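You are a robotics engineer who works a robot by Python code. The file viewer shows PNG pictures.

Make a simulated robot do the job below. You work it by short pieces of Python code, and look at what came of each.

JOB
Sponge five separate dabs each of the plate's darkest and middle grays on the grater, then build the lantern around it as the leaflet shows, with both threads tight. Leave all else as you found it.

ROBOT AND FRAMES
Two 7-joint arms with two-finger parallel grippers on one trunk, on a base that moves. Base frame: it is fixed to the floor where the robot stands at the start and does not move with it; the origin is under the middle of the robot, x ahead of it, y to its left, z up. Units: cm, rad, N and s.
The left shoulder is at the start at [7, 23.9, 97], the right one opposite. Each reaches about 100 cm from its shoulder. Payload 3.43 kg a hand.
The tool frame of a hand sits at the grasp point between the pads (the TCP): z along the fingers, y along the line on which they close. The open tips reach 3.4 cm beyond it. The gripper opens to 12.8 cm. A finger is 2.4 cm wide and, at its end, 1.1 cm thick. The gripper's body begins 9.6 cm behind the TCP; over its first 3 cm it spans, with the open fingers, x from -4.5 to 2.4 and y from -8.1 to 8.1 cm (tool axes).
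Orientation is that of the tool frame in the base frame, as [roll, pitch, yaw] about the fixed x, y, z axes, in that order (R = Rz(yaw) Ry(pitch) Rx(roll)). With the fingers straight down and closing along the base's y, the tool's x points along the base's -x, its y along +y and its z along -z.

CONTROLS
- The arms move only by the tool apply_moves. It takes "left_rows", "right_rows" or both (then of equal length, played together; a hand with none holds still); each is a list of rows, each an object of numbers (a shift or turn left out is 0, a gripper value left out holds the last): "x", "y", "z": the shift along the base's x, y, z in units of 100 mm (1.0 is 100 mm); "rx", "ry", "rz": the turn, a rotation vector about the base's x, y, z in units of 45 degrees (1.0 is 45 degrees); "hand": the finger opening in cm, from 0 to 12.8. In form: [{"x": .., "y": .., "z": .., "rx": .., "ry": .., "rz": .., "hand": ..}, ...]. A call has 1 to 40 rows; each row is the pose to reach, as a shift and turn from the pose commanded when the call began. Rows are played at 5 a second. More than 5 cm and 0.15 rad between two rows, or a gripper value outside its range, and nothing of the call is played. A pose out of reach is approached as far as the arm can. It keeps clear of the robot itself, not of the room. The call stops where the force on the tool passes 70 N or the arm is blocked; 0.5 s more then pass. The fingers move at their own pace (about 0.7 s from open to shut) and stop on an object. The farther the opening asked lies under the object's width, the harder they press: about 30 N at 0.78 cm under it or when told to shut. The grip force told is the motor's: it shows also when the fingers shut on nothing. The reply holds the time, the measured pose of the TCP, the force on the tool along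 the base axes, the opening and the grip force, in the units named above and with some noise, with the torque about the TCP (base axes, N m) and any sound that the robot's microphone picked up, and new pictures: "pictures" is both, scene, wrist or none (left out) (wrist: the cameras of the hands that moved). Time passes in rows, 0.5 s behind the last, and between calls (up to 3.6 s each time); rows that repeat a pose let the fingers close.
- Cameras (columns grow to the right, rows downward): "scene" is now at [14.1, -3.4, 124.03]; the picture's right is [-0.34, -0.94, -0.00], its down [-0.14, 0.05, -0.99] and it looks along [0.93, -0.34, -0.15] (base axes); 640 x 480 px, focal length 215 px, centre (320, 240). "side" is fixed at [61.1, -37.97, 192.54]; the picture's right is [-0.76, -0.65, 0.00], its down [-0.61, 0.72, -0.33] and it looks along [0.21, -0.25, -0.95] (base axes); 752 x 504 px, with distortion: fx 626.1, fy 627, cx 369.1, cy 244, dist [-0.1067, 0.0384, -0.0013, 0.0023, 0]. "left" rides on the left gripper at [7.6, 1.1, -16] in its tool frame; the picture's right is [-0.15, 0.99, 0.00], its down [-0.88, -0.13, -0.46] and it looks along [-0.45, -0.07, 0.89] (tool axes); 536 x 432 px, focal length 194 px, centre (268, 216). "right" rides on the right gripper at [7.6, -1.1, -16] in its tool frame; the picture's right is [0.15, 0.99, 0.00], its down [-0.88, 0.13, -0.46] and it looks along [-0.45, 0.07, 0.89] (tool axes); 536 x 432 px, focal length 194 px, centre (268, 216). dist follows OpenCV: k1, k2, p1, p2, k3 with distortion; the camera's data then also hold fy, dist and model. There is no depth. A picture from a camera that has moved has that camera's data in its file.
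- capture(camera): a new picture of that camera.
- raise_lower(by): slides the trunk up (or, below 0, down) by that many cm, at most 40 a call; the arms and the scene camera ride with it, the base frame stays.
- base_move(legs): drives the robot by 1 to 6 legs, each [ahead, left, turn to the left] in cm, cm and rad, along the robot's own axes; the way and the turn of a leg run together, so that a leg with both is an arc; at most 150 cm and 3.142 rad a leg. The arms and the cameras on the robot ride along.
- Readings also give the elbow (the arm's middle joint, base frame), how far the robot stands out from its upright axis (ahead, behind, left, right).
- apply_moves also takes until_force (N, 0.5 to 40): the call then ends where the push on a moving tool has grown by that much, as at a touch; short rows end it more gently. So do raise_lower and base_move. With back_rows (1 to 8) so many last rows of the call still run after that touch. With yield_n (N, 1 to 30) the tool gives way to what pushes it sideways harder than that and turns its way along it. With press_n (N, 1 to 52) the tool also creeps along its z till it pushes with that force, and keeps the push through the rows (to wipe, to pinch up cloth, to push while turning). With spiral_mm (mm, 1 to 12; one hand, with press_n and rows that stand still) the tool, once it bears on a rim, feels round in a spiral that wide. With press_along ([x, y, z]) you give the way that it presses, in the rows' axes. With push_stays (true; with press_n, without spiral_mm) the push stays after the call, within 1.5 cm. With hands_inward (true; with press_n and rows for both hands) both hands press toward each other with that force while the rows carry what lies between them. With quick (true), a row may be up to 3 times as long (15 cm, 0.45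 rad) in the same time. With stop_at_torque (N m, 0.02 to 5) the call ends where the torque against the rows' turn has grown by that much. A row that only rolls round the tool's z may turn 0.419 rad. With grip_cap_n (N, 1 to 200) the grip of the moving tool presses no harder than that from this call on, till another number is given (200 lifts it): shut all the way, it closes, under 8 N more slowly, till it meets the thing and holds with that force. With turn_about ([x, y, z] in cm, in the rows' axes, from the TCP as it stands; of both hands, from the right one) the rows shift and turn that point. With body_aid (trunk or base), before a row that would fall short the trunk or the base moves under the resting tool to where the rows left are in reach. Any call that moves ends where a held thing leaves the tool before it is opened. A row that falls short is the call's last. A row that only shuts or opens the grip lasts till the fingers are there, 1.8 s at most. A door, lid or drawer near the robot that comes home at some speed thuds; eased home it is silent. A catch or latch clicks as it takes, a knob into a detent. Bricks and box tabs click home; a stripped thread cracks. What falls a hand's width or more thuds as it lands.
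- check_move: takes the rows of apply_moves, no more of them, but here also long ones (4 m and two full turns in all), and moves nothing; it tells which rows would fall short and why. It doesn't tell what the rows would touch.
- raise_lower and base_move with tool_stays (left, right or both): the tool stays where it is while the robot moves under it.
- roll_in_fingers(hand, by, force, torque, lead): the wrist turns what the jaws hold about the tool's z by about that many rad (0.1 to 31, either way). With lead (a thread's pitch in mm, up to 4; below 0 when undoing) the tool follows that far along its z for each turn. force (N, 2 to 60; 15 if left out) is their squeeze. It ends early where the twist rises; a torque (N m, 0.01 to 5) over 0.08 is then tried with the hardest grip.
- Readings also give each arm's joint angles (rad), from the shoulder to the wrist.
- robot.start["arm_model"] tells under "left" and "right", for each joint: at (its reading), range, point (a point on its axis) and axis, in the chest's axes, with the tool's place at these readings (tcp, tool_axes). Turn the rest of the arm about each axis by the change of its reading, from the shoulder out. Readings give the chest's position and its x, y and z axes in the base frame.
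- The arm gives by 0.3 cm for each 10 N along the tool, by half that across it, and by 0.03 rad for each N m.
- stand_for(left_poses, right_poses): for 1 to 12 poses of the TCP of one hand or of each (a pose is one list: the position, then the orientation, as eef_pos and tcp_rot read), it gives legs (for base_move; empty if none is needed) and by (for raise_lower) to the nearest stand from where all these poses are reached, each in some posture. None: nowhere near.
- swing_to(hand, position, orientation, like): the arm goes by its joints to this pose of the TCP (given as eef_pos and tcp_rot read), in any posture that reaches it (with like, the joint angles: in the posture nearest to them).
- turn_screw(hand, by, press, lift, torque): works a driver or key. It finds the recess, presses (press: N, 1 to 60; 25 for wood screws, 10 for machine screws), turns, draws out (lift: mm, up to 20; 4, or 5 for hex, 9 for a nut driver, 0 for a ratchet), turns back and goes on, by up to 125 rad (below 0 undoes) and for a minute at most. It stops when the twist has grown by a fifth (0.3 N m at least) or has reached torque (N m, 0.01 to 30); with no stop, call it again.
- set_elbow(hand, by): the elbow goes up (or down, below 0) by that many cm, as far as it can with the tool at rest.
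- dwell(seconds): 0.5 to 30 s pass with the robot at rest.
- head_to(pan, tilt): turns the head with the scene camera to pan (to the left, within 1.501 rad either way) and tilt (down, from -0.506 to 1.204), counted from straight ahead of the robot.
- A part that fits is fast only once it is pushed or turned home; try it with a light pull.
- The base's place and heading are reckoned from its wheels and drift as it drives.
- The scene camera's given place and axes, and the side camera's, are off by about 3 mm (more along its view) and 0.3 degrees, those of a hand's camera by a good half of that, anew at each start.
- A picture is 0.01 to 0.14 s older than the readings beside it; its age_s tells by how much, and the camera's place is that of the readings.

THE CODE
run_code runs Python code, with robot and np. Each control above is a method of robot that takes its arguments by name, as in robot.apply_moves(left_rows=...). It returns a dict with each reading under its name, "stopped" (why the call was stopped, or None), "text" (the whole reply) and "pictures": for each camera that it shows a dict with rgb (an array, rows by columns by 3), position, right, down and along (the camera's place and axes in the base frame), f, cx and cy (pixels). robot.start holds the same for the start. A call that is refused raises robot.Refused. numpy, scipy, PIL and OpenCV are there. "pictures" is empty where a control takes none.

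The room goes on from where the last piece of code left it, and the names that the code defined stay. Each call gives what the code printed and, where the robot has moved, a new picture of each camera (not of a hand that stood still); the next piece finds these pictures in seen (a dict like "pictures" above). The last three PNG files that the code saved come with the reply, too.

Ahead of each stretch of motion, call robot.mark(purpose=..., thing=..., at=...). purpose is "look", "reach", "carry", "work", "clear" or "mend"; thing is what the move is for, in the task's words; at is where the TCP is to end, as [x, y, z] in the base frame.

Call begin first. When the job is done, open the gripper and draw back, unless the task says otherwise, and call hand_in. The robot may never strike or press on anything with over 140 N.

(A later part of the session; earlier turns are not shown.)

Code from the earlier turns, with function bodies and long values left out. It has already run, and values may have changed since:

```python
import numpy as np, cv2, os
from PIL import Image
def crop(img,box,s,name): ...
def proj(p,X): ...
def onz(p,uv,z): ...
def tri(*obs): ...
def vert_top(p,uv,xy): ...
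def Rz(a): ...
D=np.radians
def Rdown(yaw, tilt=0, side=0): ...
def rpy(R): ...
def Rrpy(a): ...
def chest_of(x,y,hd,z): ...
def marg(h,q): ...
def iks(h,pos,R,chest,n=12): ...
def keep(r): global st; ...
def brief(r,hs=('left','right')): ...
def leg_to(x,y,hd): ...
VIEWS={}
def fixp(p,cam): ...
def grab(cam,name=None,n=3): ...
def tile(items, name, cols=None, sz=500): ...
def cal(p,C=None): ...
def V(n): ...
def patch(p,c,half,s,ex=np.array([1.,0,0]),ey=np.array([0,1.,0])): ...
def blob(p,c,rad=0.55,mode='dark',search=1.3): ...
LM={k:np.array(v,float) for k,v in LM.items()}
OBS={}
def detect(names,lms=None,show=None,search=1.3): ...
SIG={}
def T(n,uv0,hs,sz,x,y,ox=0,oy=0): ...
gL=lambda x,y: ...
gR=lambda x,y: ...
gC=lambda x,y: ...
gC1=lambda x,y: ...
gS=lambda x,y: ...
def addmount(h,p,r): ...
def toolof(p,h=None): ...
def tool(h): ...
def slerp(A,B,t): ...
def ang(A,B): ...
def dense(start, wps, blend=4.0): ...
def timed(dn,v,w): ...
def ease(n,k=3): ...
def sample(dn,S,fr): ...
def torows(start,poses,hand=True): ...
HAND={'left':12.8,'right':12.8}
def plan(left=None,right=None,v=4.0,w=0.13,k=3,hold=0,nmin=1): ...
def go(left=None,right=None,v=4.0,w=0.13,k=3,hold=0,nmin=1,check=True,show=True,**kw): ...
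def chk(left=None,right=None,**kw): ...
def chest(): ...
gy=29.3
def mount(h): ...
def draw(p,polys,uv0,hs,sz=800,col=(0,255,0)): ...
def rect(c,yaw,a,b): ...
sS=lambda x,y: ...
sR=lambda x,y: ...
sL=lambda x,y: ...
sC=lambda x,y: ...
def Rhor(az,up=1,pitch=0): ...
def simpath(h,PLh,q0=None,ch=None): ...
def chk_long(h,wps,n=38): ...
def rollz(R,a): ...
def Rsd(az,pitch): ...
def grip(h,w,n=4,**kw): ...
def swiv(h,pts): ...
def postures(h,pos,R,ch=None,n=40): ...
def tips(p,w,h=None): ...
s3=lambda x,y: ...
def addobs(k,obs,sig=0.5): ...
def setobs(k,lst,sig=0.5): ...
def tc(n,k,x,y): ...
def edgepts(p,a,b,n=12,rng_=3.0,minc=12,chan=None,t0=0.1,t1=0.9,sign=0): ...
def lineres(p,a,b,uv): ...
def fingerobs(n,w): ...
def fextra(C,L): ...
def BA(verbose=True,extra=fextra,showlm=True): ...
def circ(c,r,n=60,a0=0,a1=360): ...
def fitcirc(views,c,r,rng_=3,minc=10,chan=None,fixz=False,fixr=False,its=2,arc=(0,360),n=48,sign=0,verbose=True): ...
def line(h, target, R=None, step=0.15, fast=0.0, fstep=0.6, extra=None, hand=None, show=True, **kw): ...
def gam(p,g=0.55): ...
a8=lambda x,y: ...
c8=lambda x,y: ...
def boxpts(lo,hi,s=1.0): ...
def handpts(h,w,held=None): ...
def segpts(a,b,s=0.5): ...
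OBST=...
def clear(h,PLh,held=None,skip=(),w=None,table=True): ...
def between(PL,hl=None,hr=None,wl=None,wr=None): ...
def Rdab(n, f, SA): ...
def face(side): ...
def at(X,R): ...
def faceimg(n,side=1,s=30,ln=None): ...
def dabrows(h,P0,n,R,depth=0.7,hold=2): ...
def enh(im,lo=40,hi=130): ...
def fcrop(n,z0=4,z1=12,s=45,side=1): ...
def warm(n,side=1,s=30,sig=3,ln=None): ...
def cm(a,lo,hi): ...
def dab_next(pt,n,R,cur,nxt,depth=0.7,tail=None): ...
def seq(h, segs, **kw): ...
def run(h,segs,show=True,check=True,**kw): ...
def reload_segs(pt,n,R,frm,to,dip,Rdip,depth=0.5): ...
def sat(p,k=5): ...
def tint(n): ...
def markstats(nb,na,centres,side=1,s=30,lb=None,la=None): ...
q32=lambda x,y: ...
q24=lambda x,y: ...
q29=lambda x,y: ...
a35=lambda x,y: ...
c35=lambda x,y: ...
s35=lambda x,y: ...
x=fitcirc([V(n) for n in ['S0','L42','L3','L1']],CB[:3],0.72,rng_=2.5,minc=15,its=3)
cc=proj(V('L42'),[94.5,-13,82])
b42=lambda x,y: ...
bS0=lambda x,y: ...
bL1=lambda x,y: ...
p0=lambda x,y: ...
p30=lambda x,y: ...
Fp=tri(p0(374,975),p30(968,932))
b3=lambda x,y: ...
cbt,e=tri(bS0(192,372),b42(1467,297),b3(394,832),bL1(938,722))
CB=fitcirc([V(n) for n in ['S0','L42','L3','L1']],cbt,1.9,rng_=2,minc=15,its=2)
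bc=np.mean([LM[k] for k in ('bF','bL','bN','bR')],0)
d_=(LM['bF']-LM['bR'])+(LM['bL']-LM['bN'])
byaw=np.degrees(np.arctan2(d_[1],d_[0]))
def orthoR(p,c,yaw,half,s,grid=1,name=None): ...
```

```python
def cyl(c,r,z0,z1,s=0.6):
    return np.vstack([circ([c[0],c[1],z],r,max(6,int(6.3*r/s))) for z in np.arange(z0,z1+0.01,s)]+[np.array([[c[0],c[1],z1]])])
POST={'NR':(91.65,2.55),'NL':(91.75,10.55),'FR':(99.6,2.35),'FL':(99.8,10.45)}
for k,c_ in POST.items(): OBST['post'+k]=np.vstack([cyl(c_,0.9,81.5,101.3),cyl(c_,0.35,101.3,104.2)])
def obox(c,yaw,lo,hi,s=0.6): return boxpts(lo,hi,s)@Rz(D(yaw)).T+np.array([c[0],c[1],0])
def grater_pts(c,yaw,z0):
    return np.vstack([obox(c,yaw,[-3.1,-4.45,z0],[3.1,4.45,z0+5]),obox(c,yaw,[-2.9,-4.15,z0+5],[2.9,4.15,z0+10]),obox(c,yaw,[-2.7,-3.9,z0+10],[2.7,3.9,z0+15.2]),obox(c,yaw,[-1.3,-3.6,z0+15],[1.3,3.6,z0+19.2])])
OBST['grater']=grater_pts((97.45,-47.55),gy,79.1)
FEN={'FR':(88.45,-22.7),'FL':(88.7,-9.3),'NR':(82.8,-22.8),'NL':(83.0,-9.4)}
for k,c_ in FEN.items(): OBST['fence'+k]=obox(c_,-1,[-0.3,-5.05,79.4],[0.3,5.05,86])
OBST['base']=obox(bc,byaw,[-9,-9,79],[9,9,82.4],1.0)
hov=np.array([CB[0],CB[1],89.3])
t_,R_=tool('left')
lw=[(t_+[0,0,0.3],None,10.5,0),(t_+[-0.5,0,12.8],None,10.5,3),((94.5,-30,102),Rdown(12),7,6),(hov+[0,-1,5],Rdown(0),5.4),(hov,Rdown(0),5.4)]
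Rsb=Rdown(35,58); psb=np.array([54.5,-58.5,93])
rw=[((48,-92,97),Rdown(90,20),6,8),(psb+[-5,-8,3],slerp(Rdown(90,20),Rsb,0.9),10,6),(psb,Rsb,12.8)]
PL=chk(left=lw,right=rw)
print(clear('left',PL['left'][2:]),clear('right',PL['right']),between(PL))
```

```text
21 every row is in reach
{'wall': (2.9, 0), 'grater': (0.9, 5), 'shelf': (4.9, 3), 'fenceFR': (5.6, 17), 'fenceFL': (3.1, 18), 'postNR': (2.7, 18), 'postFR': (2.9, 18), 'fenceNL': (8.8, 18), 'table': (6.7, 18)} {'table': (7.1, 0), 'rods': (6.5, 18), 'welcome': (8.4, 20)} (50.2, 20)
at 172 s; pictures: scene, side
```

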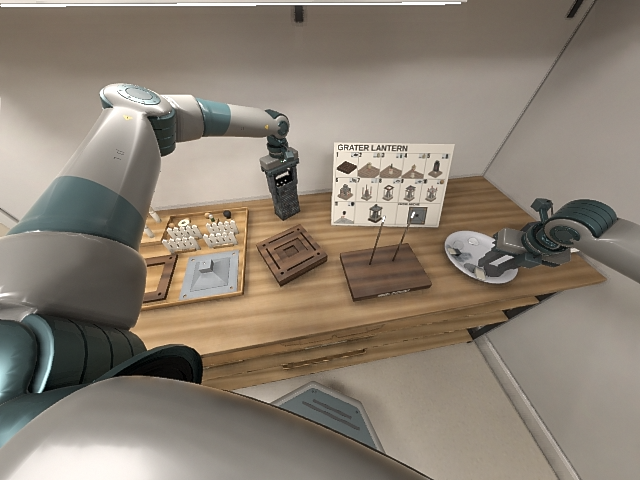

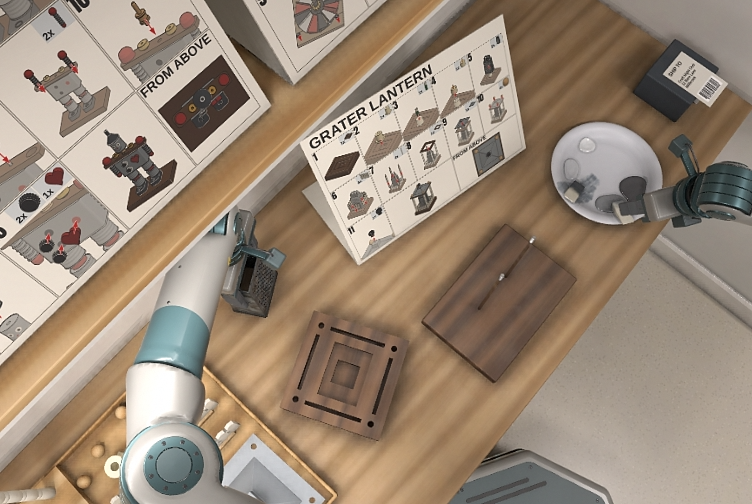

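```python
robot.mark(purpose='clear',thing='grater',at=(t_+[0,0,13]).tolist())
r=keep(robot.apply_moves(left_rows=[{'hand':10.8}])); HAND['left']=10.8
lw=[(t_+[-0.5,0,13.6],None,10.8,2.0),((94.5,-30,102.5),Rdown(12),7,6),(hov+[0,-1,5],Rdown(0),5.4),(hov,Rdown(0),5.4)]
PL=chk(left=lw,right=rw); print(clear('left',PL['left']))
robot.mark(purpose='reach',thing='candle body',at=[CB[0],CB[1],84.7])
r=go(left=lw,right=rw)
```

```text
21 every row is in reach
{'wall': (2.9, 0), 'grater': (1.1, 0), 'table': (6.7, 20), 'shelf': (4.1, 5), 'fenceFR': (5.6, 19), 'fenceFL': (3.1, 20), 'postNR': (2.7, 20), 'postFR': (2.9, 20), 'fenceNL': (8.8, 20)}
rows 21
t 178.5 stopped: None
  left [93.48 -9.25 89.22] [-3.14  -0.001 -3.14 ] F [0.3, -0.5, -0.6] M [0.0, -0.01, -0.01] w 5.38 g 0.1 
     q [1.918, 1.414, -2.161, 1.421, -1.478, 1.332, -2.601] elb [63.28, 5.04, 120.35]
  right [ 54.46 -58.59  92.95] [ 3.141  1.008 -2.534] F [0.6, 0.5, 0.6] M [0.0, 0.02, -0.01] w 12.78 g 0.0 
     q [0.778, 0.513, -1.187, 2.452, 0.578, -1.126, 0.508] elb [21.66, -96.6, 92.36]
  extra {"left joints allow a turn about the tool's z of": [0.349, -5.585], "right joints allow a turn about the tool's z of": [3.142, -5.236]}
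at 179 s; pictures: scene, right, left, side
```

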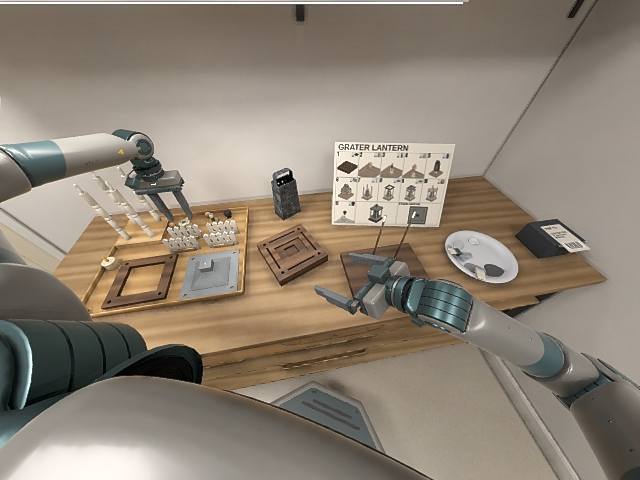

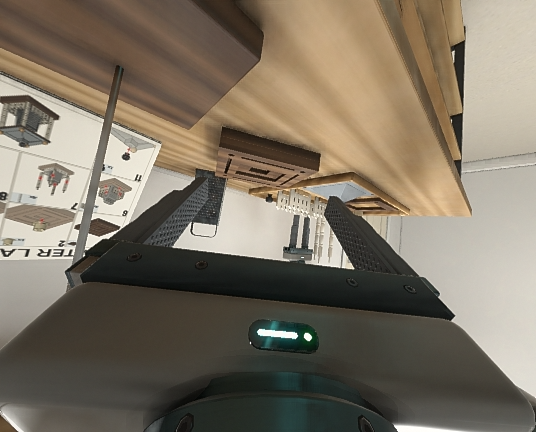

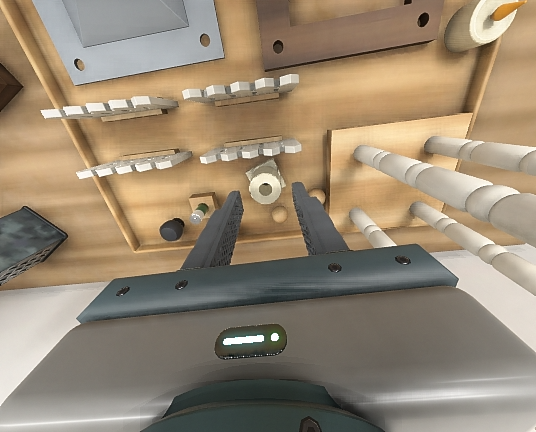

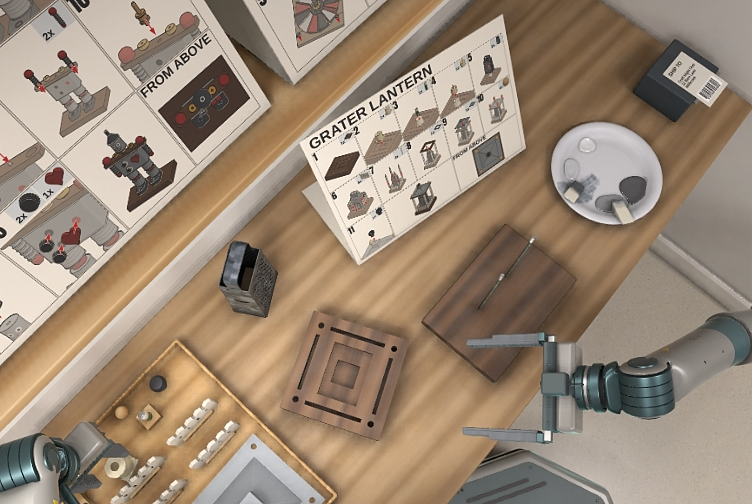

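```python
for c,n in [('left','L46'),('right','R46'),('side','S46'),('scene','C46')]: grab(c,n,4)
detect(['L46','C46','S46','R46'],['bF','bL','bN','bR','rFR','rNR','rFL','rNL','fFR','fNR','fFL','fNL'],show='c.png')
for k in list(OBS):
    if k[0]=='R46' and k[1][0]!='b': OBS.pop(k)
    if k[0]=='R46' and k in OBS: SIG[k]=0.6
fingerobs('L46',5.38)
BA(showlm=False)
CB=fitcirc([V(n) for n in ['S0','L46','L42']],CB[:3],1.85,rng_=2,minc=15,its=2)
bore=fitcirc([V(n) for n in ['S0','L46','L42']],CB[:3],0.72,rng_=1.5,minc=15,its=2)
crop(VIEWS['L46']['rgb'],(150,130,350,250),7,'a.png')
Image.fromarray(np.hstack([orthoR(V(n),[CB[0],CB[1],80.4],20,3.5,80) for n in ['S0','L46']])).save('b.png')
```

```text
L46 1 1.2 8 -0.05 0.17
L46 1 -1.2 8 -0.4 0.12
L46 -1 1.2 8 0.2 0.14
L46 -1 -1.2 7 0.5 0.07
cost 70.12747556093063 530
left [ 0.182 -0.022  0.123] [-0.203 -0.101  0.141]
right [-0.126  0.129 -0.01 ] [ 0.226  0.138 -0.182]
scene [ 0.192 -0.131  0.679] [ 0.18  -0.05  -0.219]
side [-0.185 -0.054  0.047] [ 0.118 -0.219  0.084]
st0 [-0.021 -0.691 -0.007] []
st1 [-0.044  0.156 -0.003] []
fing [ 0.048 -0.017  0.   ] []
C0 13 mean [ 0.095 -0.057] rms 0.2
C1 6 mean [0.039 0.147] rms 0.22
C2 11 mean [0.082 0.105] rms 0.18
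C3 10 mean [0.02  0.059] rms 0.14
C30 11 mean [ 0.025 -0.001] rms 0.11
C35 11 mean [-0.01   0.043] rms 0.12
C46 12 mean [-0.085  0.057] rms 0.15
L0 5 mean [ 0.407 -0.333] rms 0.45
L1 7 mean [ 0.264 -0.146] rms 0.3
L2 13 mean [-0.286  0.301] rms 0.35
L3 7 mean [-0.621 -0.153] rms 0.56
L4 3 mean [0.276 0.083] rms 0.31
L45 3 mean [ 0.346 -0.049] rms 0.29
L46 4 mean [0.016 0.238] rms 0.29
R0 1 mean [-0.323  0.02 ] rms 0.23
R1 5 mean [-0.142 -0.125] rms 0.17
R2 10 mean [ 0.375 -0.054] rms 0.39
R3 7 mean [-0.097  0.069] rms 0.18
R41 7 mean [-0.153 -0.031] rms 0.15
R46 3 mean [ 0.258 -0.358] rms 0.36
S0 13 mean [-0.022 -0.033] rms 0.22
S46 5 mean [-0.058 -0.029] rms 0.1
[93.278 -9.311 84.252  1.835] [48, 48, 48] 0.18780633522640736
[93.301 -9.3   84.307  0.741] [48, 48, 48] 0.09482644171209925
at 179 s; pictures: c.png, a.png, b.png
```

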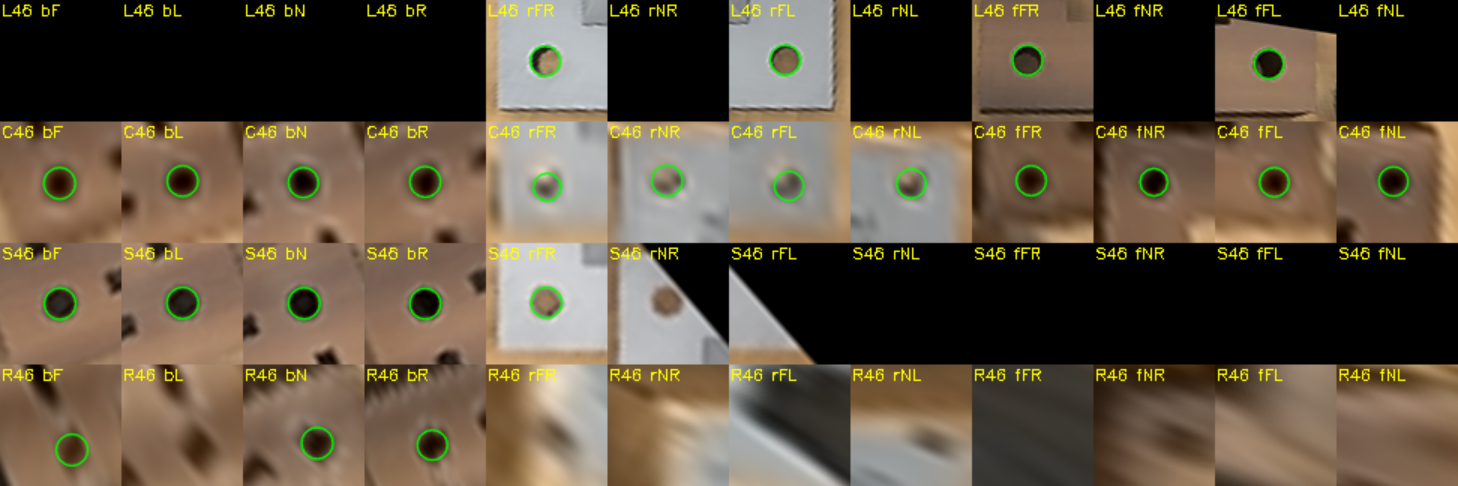

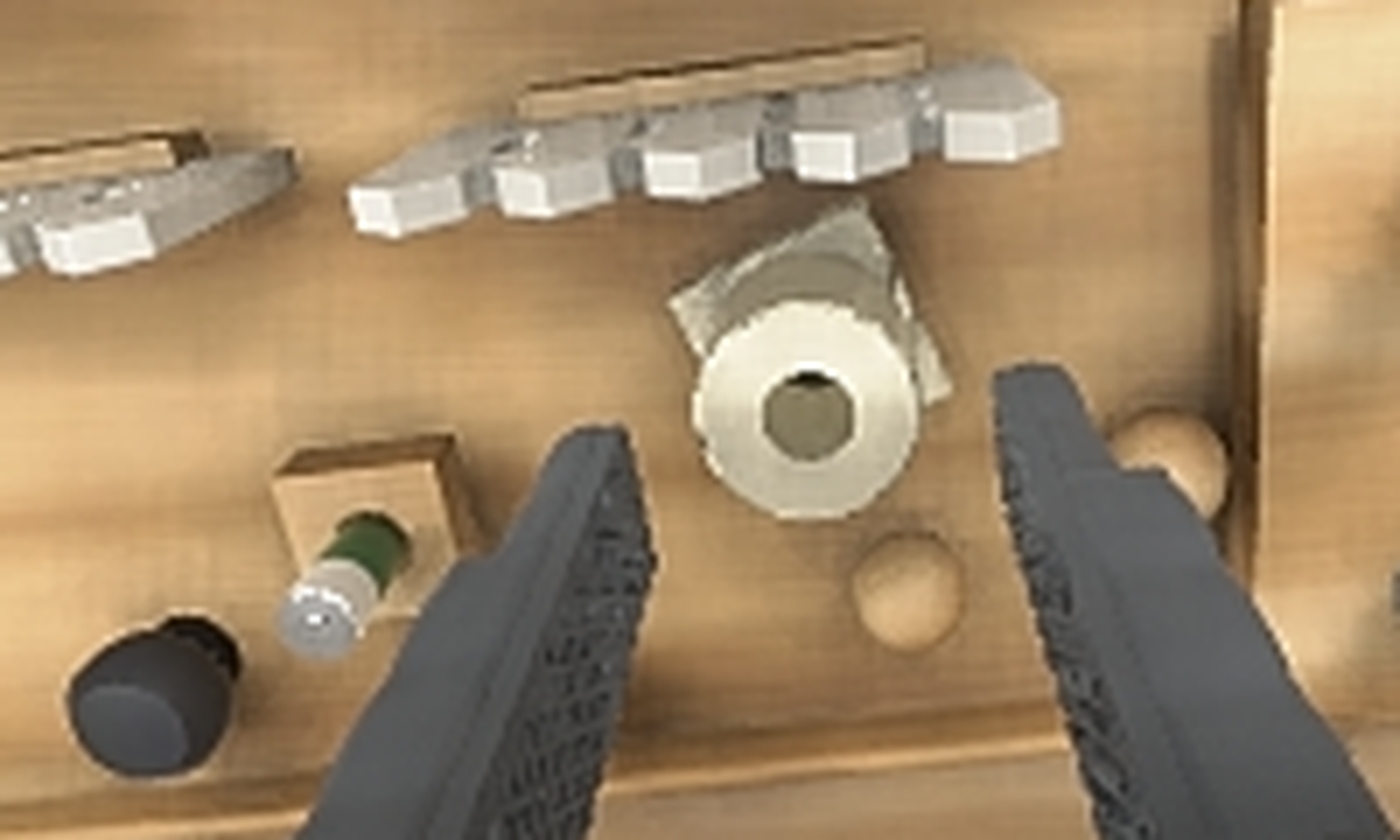

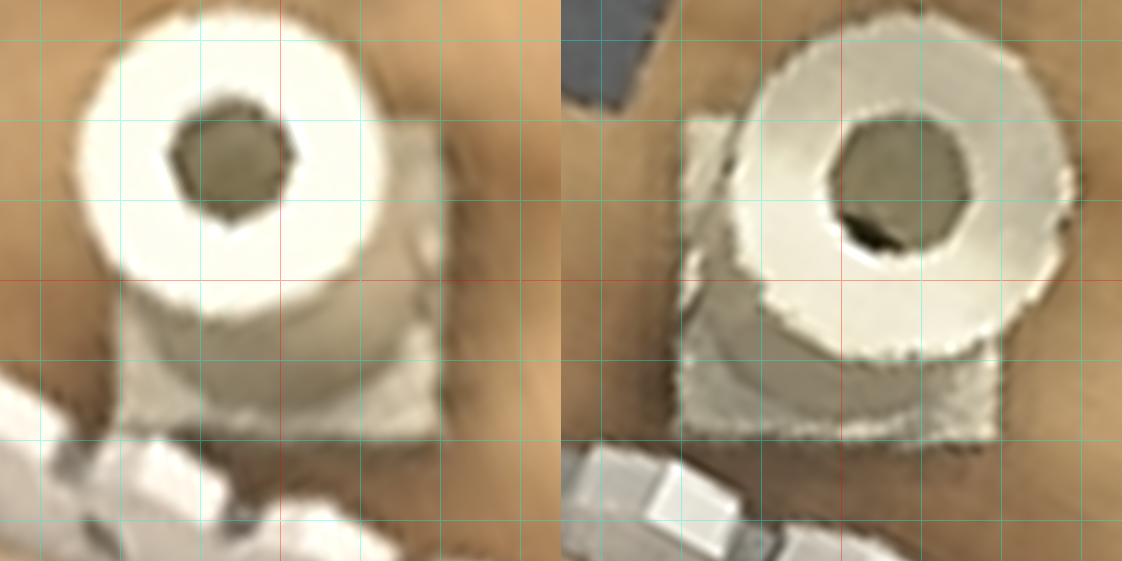

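```python
gcb=np.array([CB[0],CB[1],84.85])
r=run('left',[([(gcb,Rdown(0))],1.5,2)],show=False)
r=grip('left',0,1)
PK=tool('left'); print(PK[0],rpy(PK[1]))
bc=np.mean([LM[k] for k in ('bF','bL','bN','bR')],0); d_=(LM['bF']-LM['bR'])+(LM['bL']-LM['bN']); byaw=np.degrees(np.arctan2(d_[1],d_[0])); print(bc,byaw)
held=boxpts([-2.6,-2.6,0.6],[2.6,2.6,5.45],0.7)
dz=82.9-79.45
tgt=np.array([bc[0],bc[1],gcb[2]+dz]); Rt=Rdown(byaw-20)
sg=[([(gcb+[0,0,9.5],None,None,3),((80,-34,94.5),Rt,None,8),(tgt+[0,0,3],Rt),(tgt,Rt)],4,3)]
rows,poses=seq('left',sg); print(len(rows),clear('left',poses,held,w=3.7))
robot.mark(purpose='carry',thing='candle body',at=(tgt-[0,0,2]).tolist())
r=run('left',sg)
```

```text
t 180.4 stopped: None
  left [93.07 -9.29 84.99] [ 3.135 -0.004  3.135] F [-0.4, 0.0, 0.8] M [-0.01, 0.0, -0.01] w 3.37 g 30.2 
     q [1.824, 1.393, -2.176, 1.415, -1.471, 1.227, -2.597] elb [63.87, 4.46, 119.85]
  extra {"left joints allow a turn about the tool's z of": [0.349, -5.585], 'left_mean force': [-0.03, 0.11, -0.22], 'right_mean force': [0.0, 0.19, 0.05]}
[93.213 -9.42  84.94 ] [ 3.135 -0.003  3.134]
[ 74.142 -46.525  82.536] 22.11864117000549
16 {'wall': (9.2, 2), 'postNR': (2.9, 1), 'postFR': (3.2, 1), 'fenceFR': (2.9, 4), 'fenceFL': (1.6, 0), 'fenceNR': (3.0, 8), 'fenceNL': (4.1, 5), 'table': (1.5, 0), 'base': (0.5, 15)}
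rows 16
t 184.7 stopped: None
  left [ 73.96 -46.45  88.46] [-3.136  0.    -3.106] F [-0.1, 0.2, -0.7] M [0.02, 0.02, 0.0] w 3.37 g 29.9 
     q [1.759, 0.888, -2.033, 2.046, -1.616, 1.23, -1.405] elb [74.4, -14.46, 123.39]
  extra {"left joints allow a turn about the tool's z of": [1.571, -4.363]}
   tool [ 74.066 -46.446  88.354]
at 185 s; pictures: scene, left, side
```

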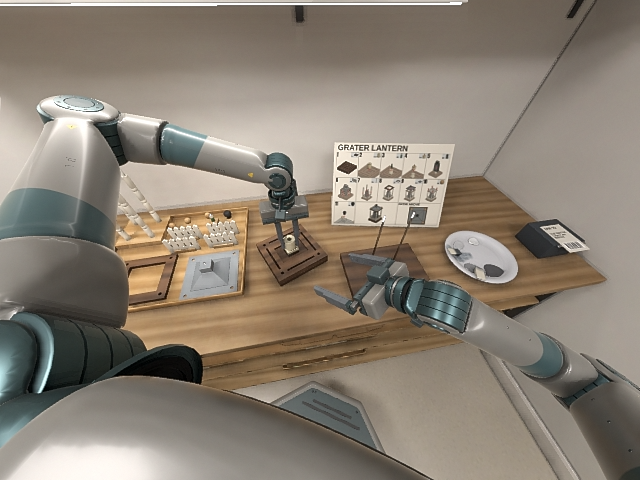

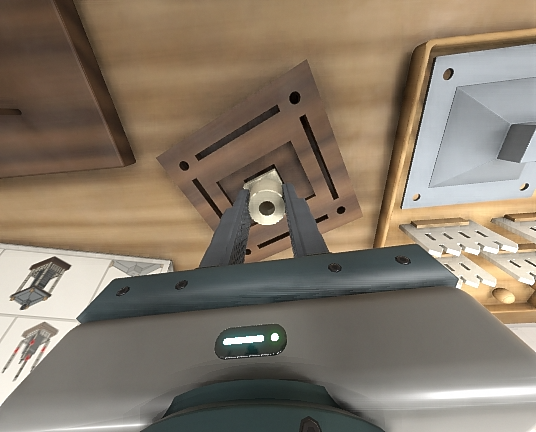

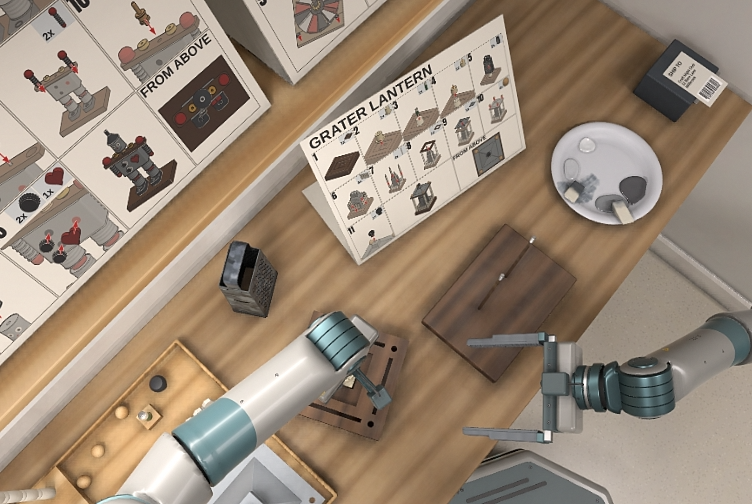

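```python
for c,n in [('left','L47'),('right','R47'),('scene','C47')]: grab(c,n,4)
detect(['L47'],['bF','bL','bN','bR','rFR','rNR','rFL','rNL'],show='c.png')
print({k:OBS[k] for k in OBS if k[0]=='L47'})
BA(showlm=True)
t_,R_=toolof(VIEWS['L47']); ztop=84.25+(t_[2]-PK[0][2])
p=V('L47')
top=fitcirc([p],[t_[0],t_[1],ztop],1.84,rng_=2,minc=12,fixz=True,arc=(110,250)); b_=fitcirc([p],[t_[0],t_[1],ztop],0.73,rng_=2,minc=12,fixz=True); print(t_)
Image.fromarray(np.hstack([orthoR(p,[t_[0],t_[1],ztop-3.85],byaw,3.5,110),orthoR(p,bc,byaw,9.5,40.6)[:771]])).save('a.png')
```

```text
{('L47', 'bL'): array([340.557, 209.706]), ('L47', 'bN'): array([294.347,  97.479]), ('L47', 'bR'): array([183.699, 165.415]), ('L47', 'rFR'): array([416.244, 197.25 ]), ('L47', 'rNR'): array([447.933,  73.716]), ('L47', 'rFL'): array([524.693, 186.752])}
cost 73.39377528887155 542
left [ 0.186 -0.003  0.107] [-0.188 -0.112  0.123]
right [-0.124  0.136 -0.006] [ 0.247  0.136 -0.18 ]
scene [ 0.193 -0.112  0.706] [ 0.175 -0.062 -0.217]
side [-0.255  0.002  0.078] [ 0.147 -0.203  0.053]
st0 [-0.056 -0.682 -0.007] []
st1 [-0.056  0.162 -0.003] []
fing [ 0.049 -0.013 -0.002] []
bF [ 82.996 -50.249  82.505]
bL [ 77.891 -37.647  82.473]
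bN [ 65.267 -42.778  82.533]
bR [ 70.379 -55.358  82.523]
fFL [80.342  7.502 80.665]
fFR [80.274 -6.084 80.721]
fNL [66.708  7.614 80.7  ]
fNR [66.597 -6.068 80.699]
leafBL [ 85.73  -63.795  79.197]
leafBR [  75.874 -104.657   79.357]
light [  66.638 -106.85    79.227]
pdark [  54.32  -111.261   78.757]
rFL [ 78.502 -13.175  79.975]
rFR [ 78.452 -26.792  79.965]
rNL [ 64.852 -13.188  79.966]
rNR [ 64.853 -26.752  79.963]
s1 [ 64.425 -99.311  81.866]
s2 [ 62.061 -99.371  81.618]
s3 [  50.731 -103.354   82.319]
white [  66.893 -113.415   79.437]
C0 13 mean [ 0.118 -0.067] rms 0.2
C1 6 mean [0.049 0.146] rms 0.22
C2 11 mean [0.114 0.102] rms 0.19
C3 10 mean [0.039 0.058] rms 0.14
C30 11 mean [ 0.04  -0.002] rms 0.12
C35 11 mean [0.005 0.042] rms 0.12
C46 12 mean [-0.072  0.057] rms 0.15
L0 5 mean [ 0.549 -0.396] rms 0.6
L1 7 mean [ 0.218 -0.108] rms 0.26
L2 13 mean [-0.293  0.283] rms 0.34
L3 7 mean [-0.655 -0.225] rms 0.56
L4 3 mean [0.237 0.061] rms 0.23
L45 3 mean [ 0.308 -0.07 ] rms 0.25
L46 4 mean [0.096 0.186] rms 0.23
L47 6 mean [0.203 0.086] rms 0.29
R0 1 mean [-0.328  0.037] rms 0.23
R1 5 mean [-0.164 -0.118] rms 0.17
R2 10 mean [ 0.364 -0.062] rms 0.39
R3 7 mean [-0.085  0.079] rms 0.18
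R41 7 mean [-0.155 -0.029] rms 0.16
R46 3 mean [ 0.363 -0.443] rms 0.45
S0 13 mean [-0.019 -0.051] rms 0.22
S46 5 mean [-0.045 -0.032] rms 0.08
[ 74.064 -46.416  87.664   1.765] [47] 0.24349380212955646
[ 74.2   -46.439  87.664   0.751] [48] 0.08635712292937754
[ 74.066 -46.446  88.354]
at 185 s; pictures: c.png, a.png
```

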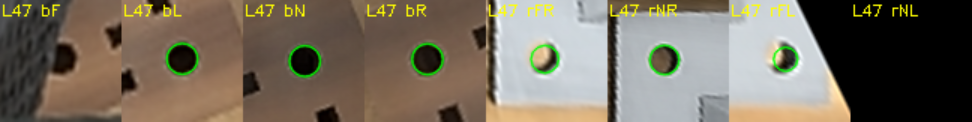

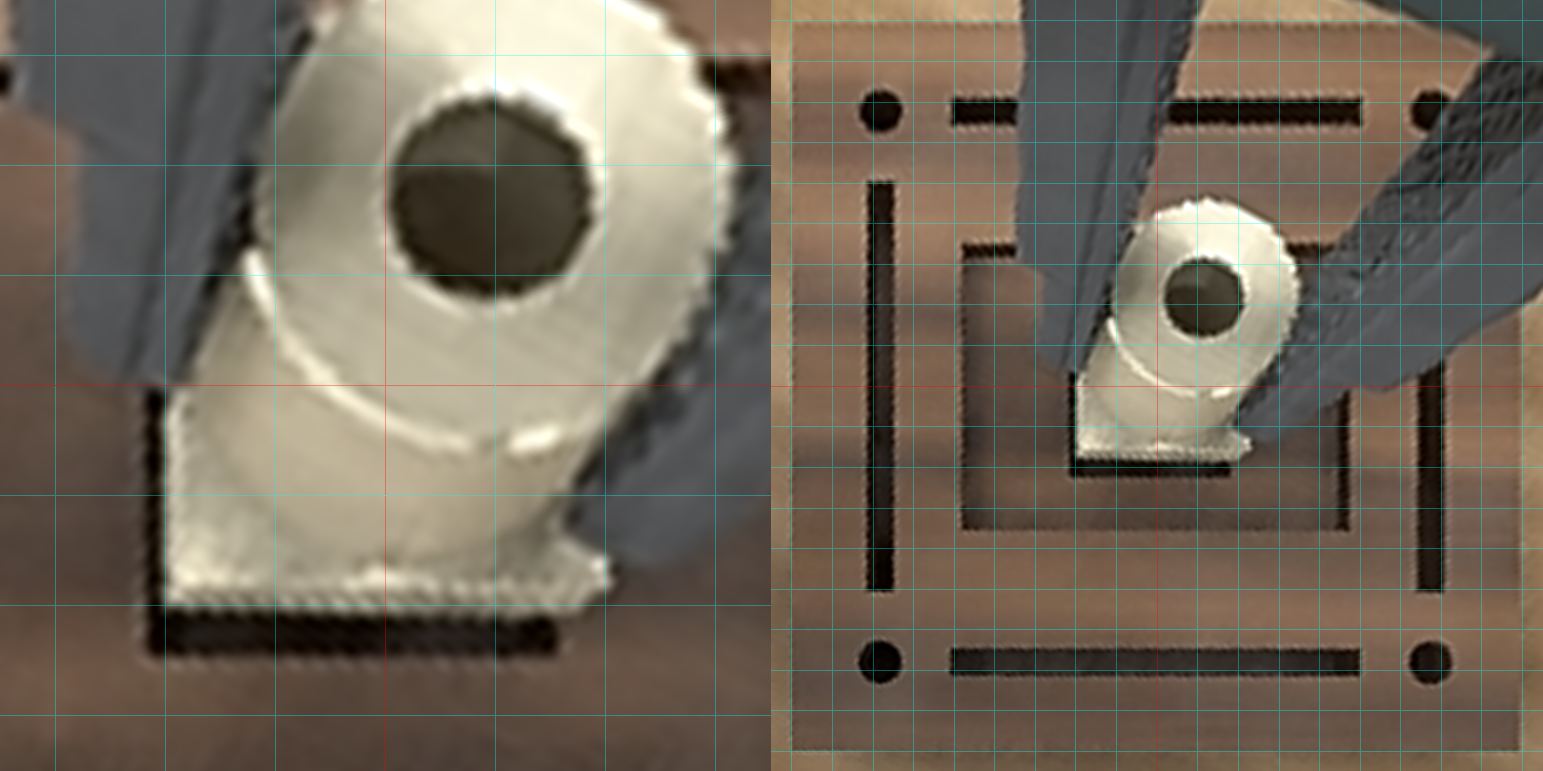

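```python
bc=np.mean([LM[k] for k in ('bF','bL','bN','bR')],0)
t_,R_=tool('left'); off=np.array([74.19,-46.425,0])-t_; off[2]=0
aim=np.array([bc[0],bc[1],t_[2]])-off; Z0=t_[2]
def descend(h,xy,z_end,R=None,first=0.4,step=0.12,fast=0.0,fstep=0.5,until=4,**kw):
    p,Rc=tool(h); R=Rc if R is None else R
    zs=[p[2]-first]; 
    while zs[-1]>p[2]-fast+fstep*0.5: zs.append(zs[-1]-fstep)
    while zs[-1]>z_end+1e-6: zs.append(max(zs[-1]-step,z_end))
    poses=[(np.array([xy[0],xy[1],z]),R,0) for z in zs][:40]
    r=keep(robot.apply_moves(**{h+'_rows':torows((p,Rc),poses,False)},until_force=until,**kw))
    print('rows',len(poses),r['stopped']); print('  F',r[h+'_wrist_force'],'M',r[h+'_moment'],'w',r[h+'_width'],'tool',tool(h)[0],rpy(tool(h)[1]),sounds(r)); return r
def sounds(r): return [l for l in r['text'].split('\n') if not l.startswith(('left_','right_','clock','trunk','robot x','stands out','chest','head pan','left joints','right joints','stopped'))]
r=descend('left',aim,Z0-2.8,Rdown(byaw-20),fast=0.9,step=0.13,until=5)
print(Z0-tool('left')[0][2])
```

```text
rows 17 stopped in row 16 (left hand): the force on the tool changed by as much as was asked; the commanded pose now lies on the row's line, as far along as the tool got
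  F [-1.2, -0.8, 1.3] M [0.0, 0.0, 0.0] w 3.37 tool [ 74.073 -46.601  86.157] [ 3.141  0.001 -3.1  ] []
2.197265986239543
at 188 s; pictures: scene, left, side
```

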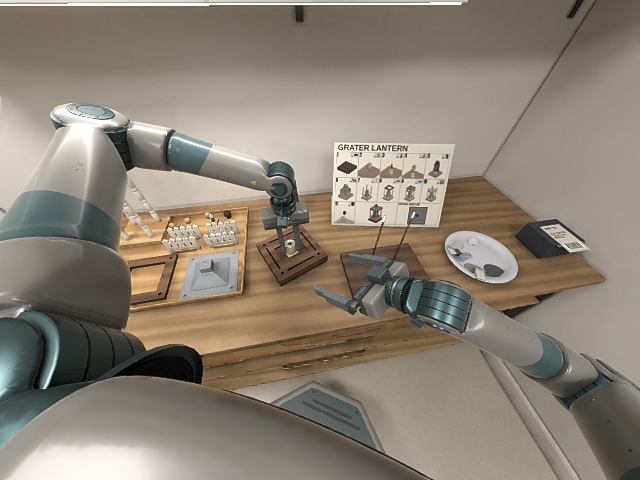

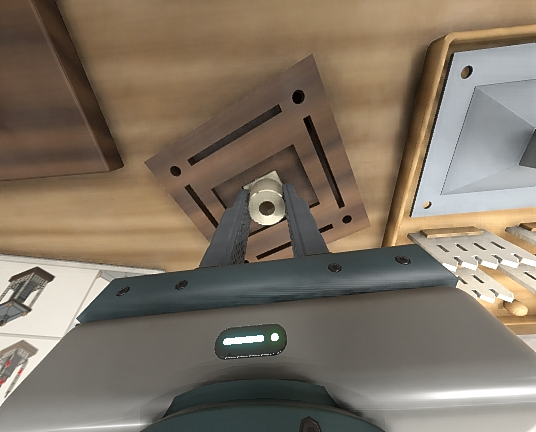

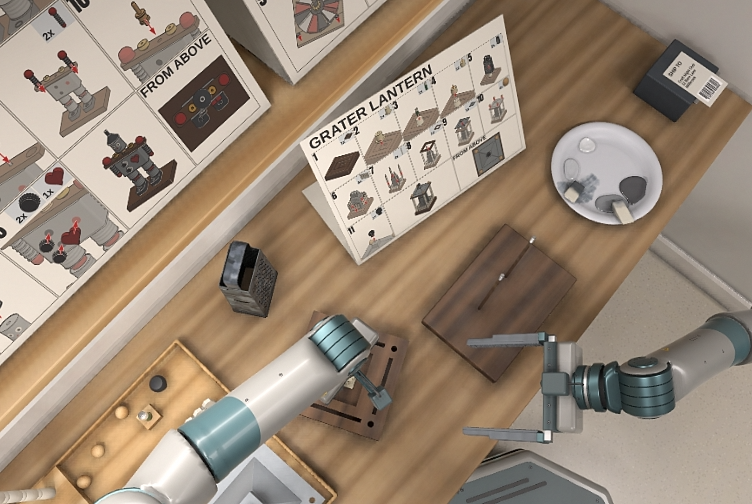

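```python
def press(h,F,n=6,along=None,**kw):
    z0=tool(h)[0]
    if along is not None: kw['press_along']=list(map(float,along))
    r=keep(robot.apply_moves(**{h+'_rows':[{}]*n},press_n=F,**kw)); t=tool(h)[0]
    print('press',F,r['stopped'],'F',r[h+'_wrist_force'],r.get(h+'_mean force'),'M',r[h+'_moment'],'moved',t-z0,'tool',t,'w',r[h+'_width'],sounds(r)); return r
def pull(h,dz=0.12,hold=3):
    z0=tool(h)[0]
    r=keep(robot.apply_moves(**{h+'_rows':[{'z':dz/20},{'z':dz/10}]+[{'z':dz/10}]*hold})); t=tool(h)[0]
    print('pull',r['stopped'],'mean F',r.get(h+'_mean force'),'moved',t-z0,'tool',t,sounds(r)); return r
robot.mark(purpose='work',thing='candle body, press home',at=tool('left')[0].tolist())
r=press('left',20); print(r['text'])
```

```text
press 20 None F [-1.6, 3.8, 20.2] [-0.8, 1.96, 15.17] M [0.12, 0.07, -0.03] moved [-0.001 -0.027 -0.022] tool [ 74.072 -46.628  86.135] w 3.37 []
clock: 189.8
left_eef_pos: [73.99, -46.54, 86.07]
left_tcp_rot: [3.138, 0.001, -3.101]
left_wrist_force: [-1.6, 3.8, 20.2]
left_mean force: [-0.8, 1.96, 15.17]
left_moment: [0.12, 0.07, -0.03]
left_width: 3.37
left_grip_force: 30.5
left_joint angles: [1.71, 0.874, -2.039, 2.023, -1.653, 1.21, -1.396]
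left_elbow: [74.6, -14.98, 121.87]
right_eef_pos: [54.27, -58.56, 93.0]
right_tcp_rot: [-3.14, 1.008, -2.534]
right_wrist_force: [0.0, 0.8, -0.5]
right_mean force: [0.06, -0.01, -0.12]
right_moment: [0.02, 0.01, 0.01]
right_width: 12.78
right_grip_force: 0.0
right_joint angles: [0.775, 0.513, -1.19, 2.447, 0.574, -1.122, 0.506]
right_elbow: [21.27, -96.47, 92.52]
left joints allow a turn about the tool's z of: [1.571, -4.363]
trunk travel left (down, up): [-67.4, 26.6]
robot x, y, heading: [14.27, -41.73, -0.559]
stands out: [58.5, 29.9, 63.1, 50.2]
chest position: [14.57, -42.04, 119.4]
chest axes: [[0.8469, -0.5317, -0.0017], [0.5317, 0.8469, -0.0002], [0.0016, -0.0008, 1.0]]
head pan, tilt: [0.353, 0.85]
at 190 s; pictures: scene, side
```

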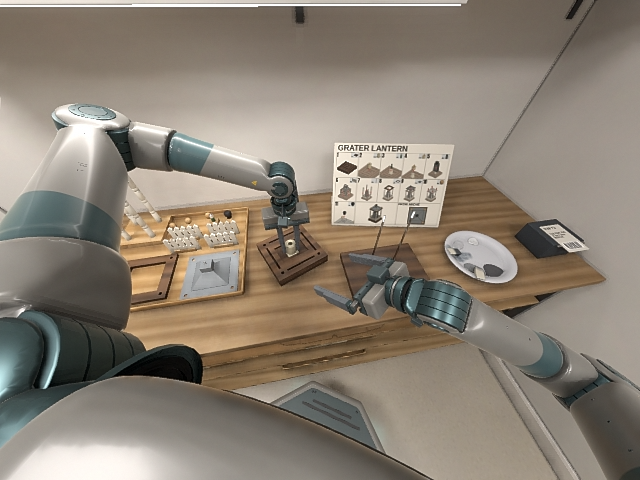

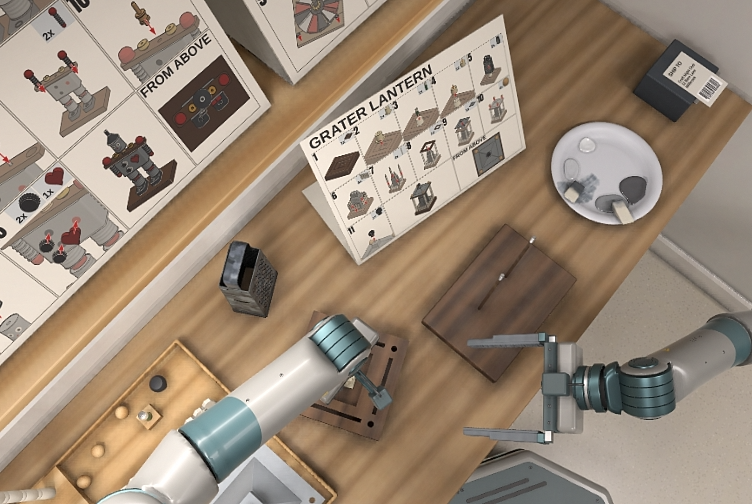

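```python
r=keep(robot.dwell(seconds=0.5)); print(r['left_mean force'],tool('left')[0])
grab('left','L48'); p=V('L48')
Image.fromarray(orthoR(p,[bc[0],bc[1],81.7],byaw,5,90)).save('a.png')
```

```text
[-0.95, 3.03, 19.47] [ 73.947 -46.638  86.112]
at 190 s; pictures: scene, side, a.png
```

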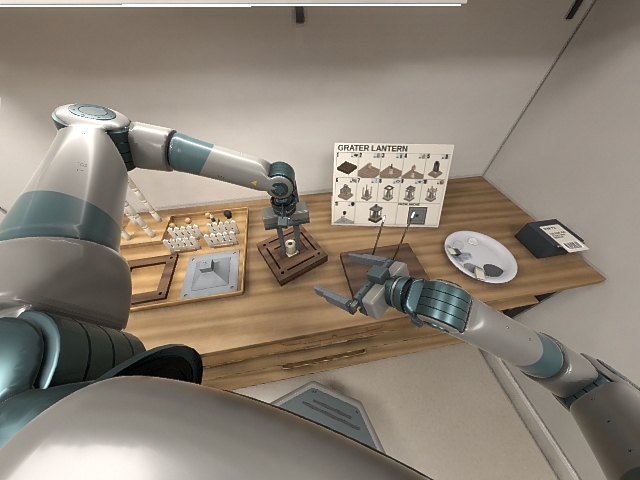

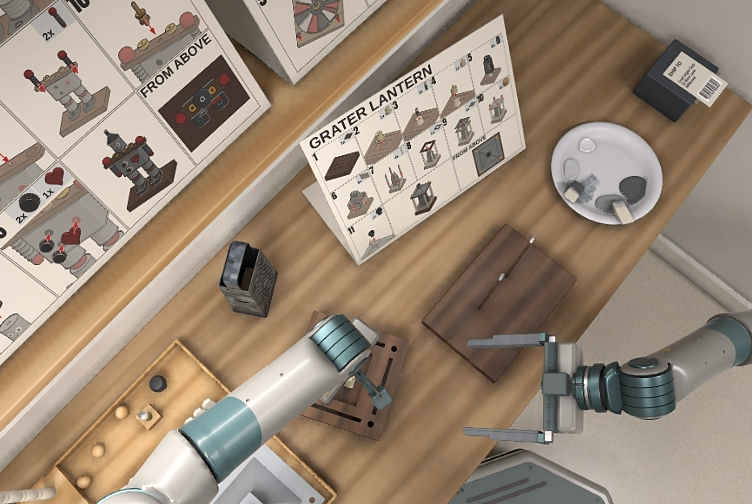

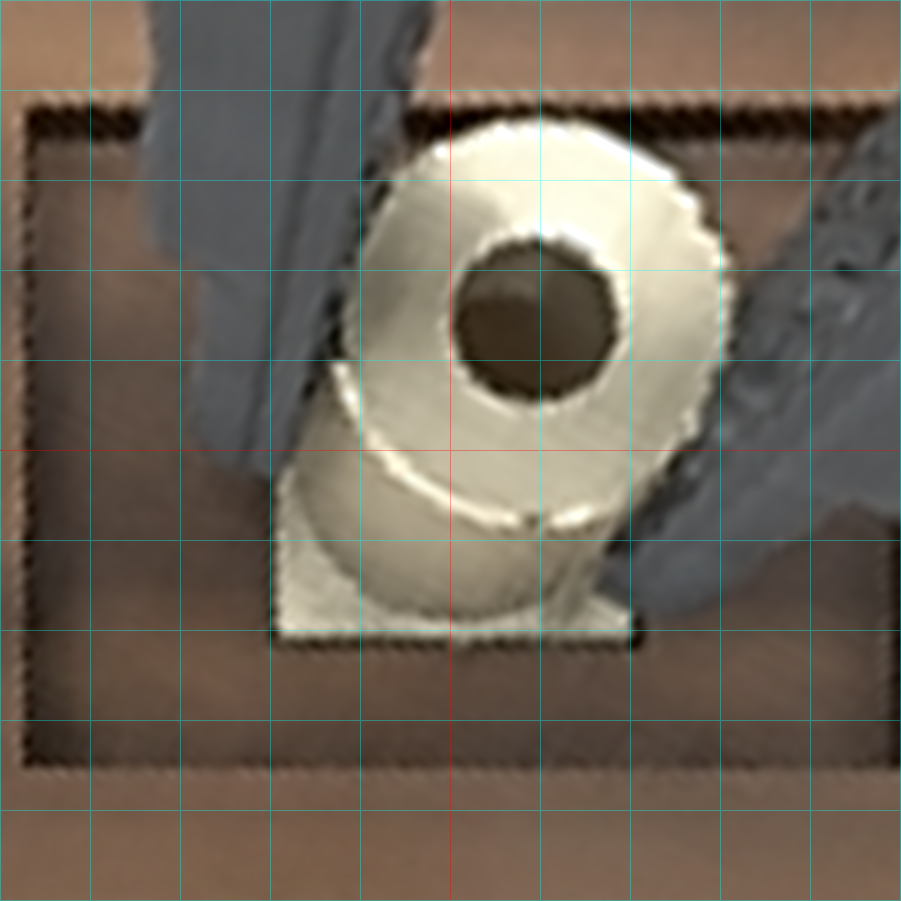

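```python
def pull(h,dz,hold=3,d=(0,0,1)):
    z0=tool(h)[0]; d=np.array(d,float)/10
    rows=[dict(x=float(d[0]*s),y=float(d[1]*s),z=float(d[2]*s)) for s in [dz*0.4,dz*0.75,dz]+[dz]*hold]
    r=keep(robot.apply_moves(**{h+'_rows':rows})); t=tool(h)[0]
    print('pull',r['stopped'],'mean F',r.get(h+'_mean force'),'moved',t-z0,'tool',t,sounds(r)); return r
r=pull('left',0.74)
```

```text
pull None mean F [0.77, -1.98, 2.77] moved [0.015 0.218 0.143] tool [ 73.963 -46.419  86.255] []
at 192 s; pictures: scene, side
```

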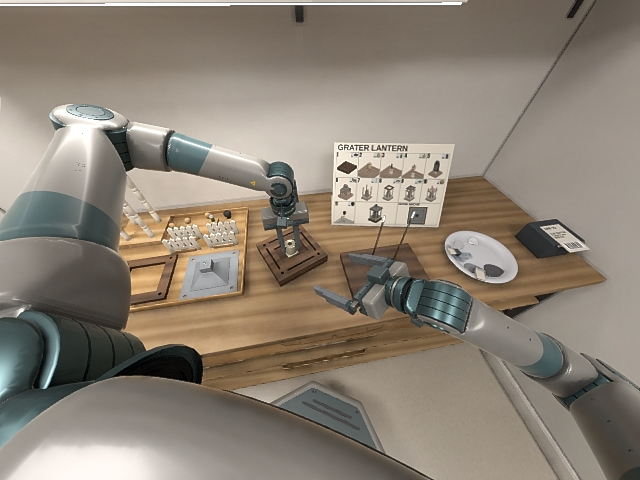

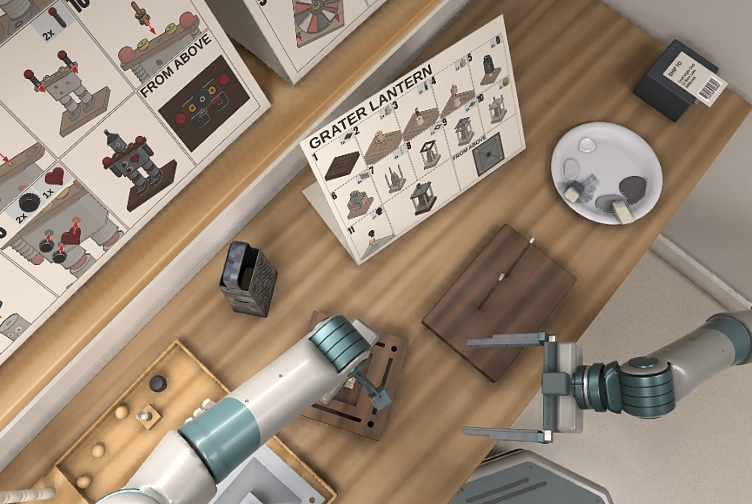

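```python
def rest(h,s=0.5):
    r=keep(robot.dwell(seconds=s)); print('rest F',r[h+'_mean force'],'M',r[h+'_moment'],'tool',tool(h)[0],sounds(r)); return r
rest('left')
r=pull('left',0.22); rest('left')
def basein(n,z=None,verbose=True):
    p=V(n); z=bc[2] if z is None else z; A=[];B=[]
    for k,(i,j) in {'bF':(1,-1),'bL':(1,1),'bN':(-1,1),'bR':(-1,-1)}.items():
        loc=np.array([i*HS,j*HS,0]); X=np.array([bc[0],bc[1],z])+Rz(D(byaw))@loc
        b=blob(p,X,0.5,'dark',0.8)
        if b is not None and b[1]>18 and 0.42<b[2]<0.6 and b[4]<b[1]*0.4: A.append(loc[:2]); B.append(X[:2]+b[3])
    A,B=np.array(A),np.array(B)
    if len(A)<2: print('few holes',len(A),B); return None
    a,b=A-A.mean(0),B-B.mean(0); th=np.arctan2((a[:,0]*b[:,1]-a[:,1]*b[:,0]).sum(),(a*b).sum()); sc=np.sqrt((b**2).sum()/(a**2).sum())
    c=B.mean(0)-Rz(th)[:2,:2]@A.mean(0)
    if verbose: print(n,'base',c,'yaw',round(np.degrees(th),2),'n',len(A),'scale',round(sc,4))
    return c,np.degrees(th)
HS=6.8
grab('left','L49'); grab('side','S49')
for n in ['L47','L48','L49','S46','S49']: basein(n)
```

```text
rest F [-0.21, -1.79, 2.38] M [-0.05, -0.01, 0.08] tool [ 73.973 -46.427  86.255] []
pull None mean F [0.33, -0.37, -0.04] moved [-0.097 -0.056  0.01 ] tool [ 73.877 -46.482  86.264] []
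rest F [-0.03, -0.65, -0.38] M [0.0, 0.0, 0.03] tool [ 73.888 -46.477  86.265] []
L47 base [ 74.116 -46.506] yaw 22.04 n 3 scale 0.9982
L48 base [ 74.044 -46.642] yaw 22.02 n 3 scale 0.9985
L49 base [ 74.031 -46.52 ] yaw 22.05 n 3 scale 0.9954
S46 base [ 74.131 -46.51 ] yaw 22.12 n 4 scale 1.0007
S49 base [ 74.127 -46.506] yaw 22.18 n 2 scale 0.9998
at 194 s; pictures: scene, side
```

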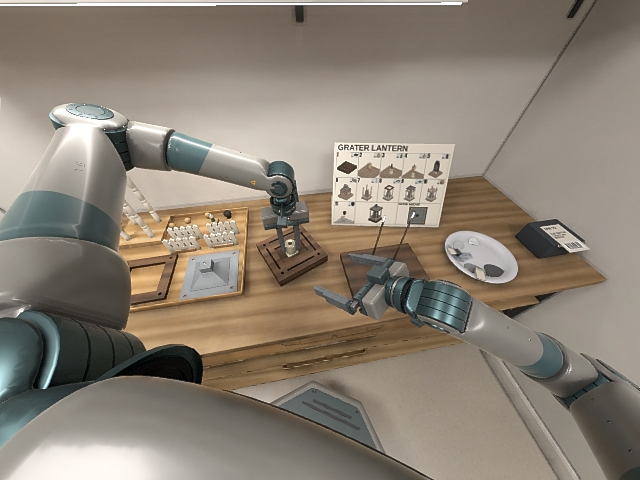

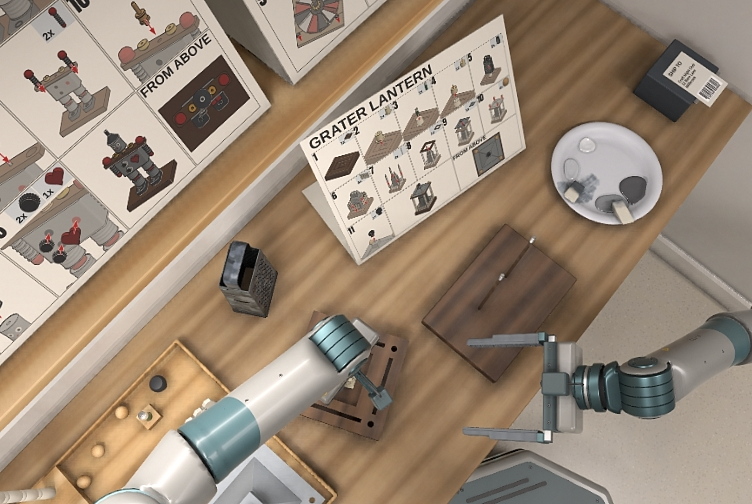

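```python
import inspect
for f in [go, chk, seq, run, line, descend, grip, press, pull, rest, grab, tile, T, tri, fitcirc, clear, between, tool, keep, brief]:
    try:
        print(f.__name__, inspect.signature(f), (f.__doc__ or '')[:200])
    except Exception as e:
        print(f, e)
print(HAND, tool('left'), list(OBST.keys()))
```

```text
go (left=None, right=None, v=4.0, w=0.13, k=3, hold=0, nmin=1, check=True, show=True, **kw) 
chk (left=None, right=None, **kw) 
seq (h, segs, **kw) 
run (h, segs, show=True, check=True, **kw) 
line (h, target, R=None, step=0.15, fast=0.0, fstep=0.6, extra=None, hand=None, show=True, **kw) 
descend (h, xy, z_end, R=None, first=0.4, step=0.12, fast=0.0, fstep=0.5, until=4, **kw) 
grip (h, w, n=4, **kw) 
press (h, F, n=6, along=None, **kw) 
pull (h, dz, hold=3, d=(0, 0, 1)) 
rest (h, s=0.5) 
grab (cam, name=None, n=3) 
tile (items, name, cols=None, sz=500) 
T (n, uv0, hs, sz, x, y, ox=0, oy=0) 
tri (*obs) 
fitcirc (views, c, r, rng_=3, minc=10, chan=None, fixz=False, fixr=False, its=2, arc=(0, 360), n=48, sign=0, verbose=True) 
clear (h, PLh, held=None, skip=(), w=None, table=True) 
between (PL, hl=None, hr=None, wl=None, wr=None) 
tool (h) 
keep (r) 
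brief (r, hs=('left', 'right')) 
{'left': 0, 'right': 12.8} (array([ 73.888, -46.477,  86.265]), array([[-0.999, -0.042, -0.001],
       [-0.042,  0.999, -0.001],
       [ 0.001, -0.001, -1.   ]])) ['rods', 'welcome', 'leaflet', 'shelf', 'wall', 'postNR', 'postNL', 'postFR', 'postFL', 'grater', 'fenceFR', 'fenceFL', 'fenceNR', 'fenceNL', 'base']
at 194 s; pictures: none, as the robot has not moved
```

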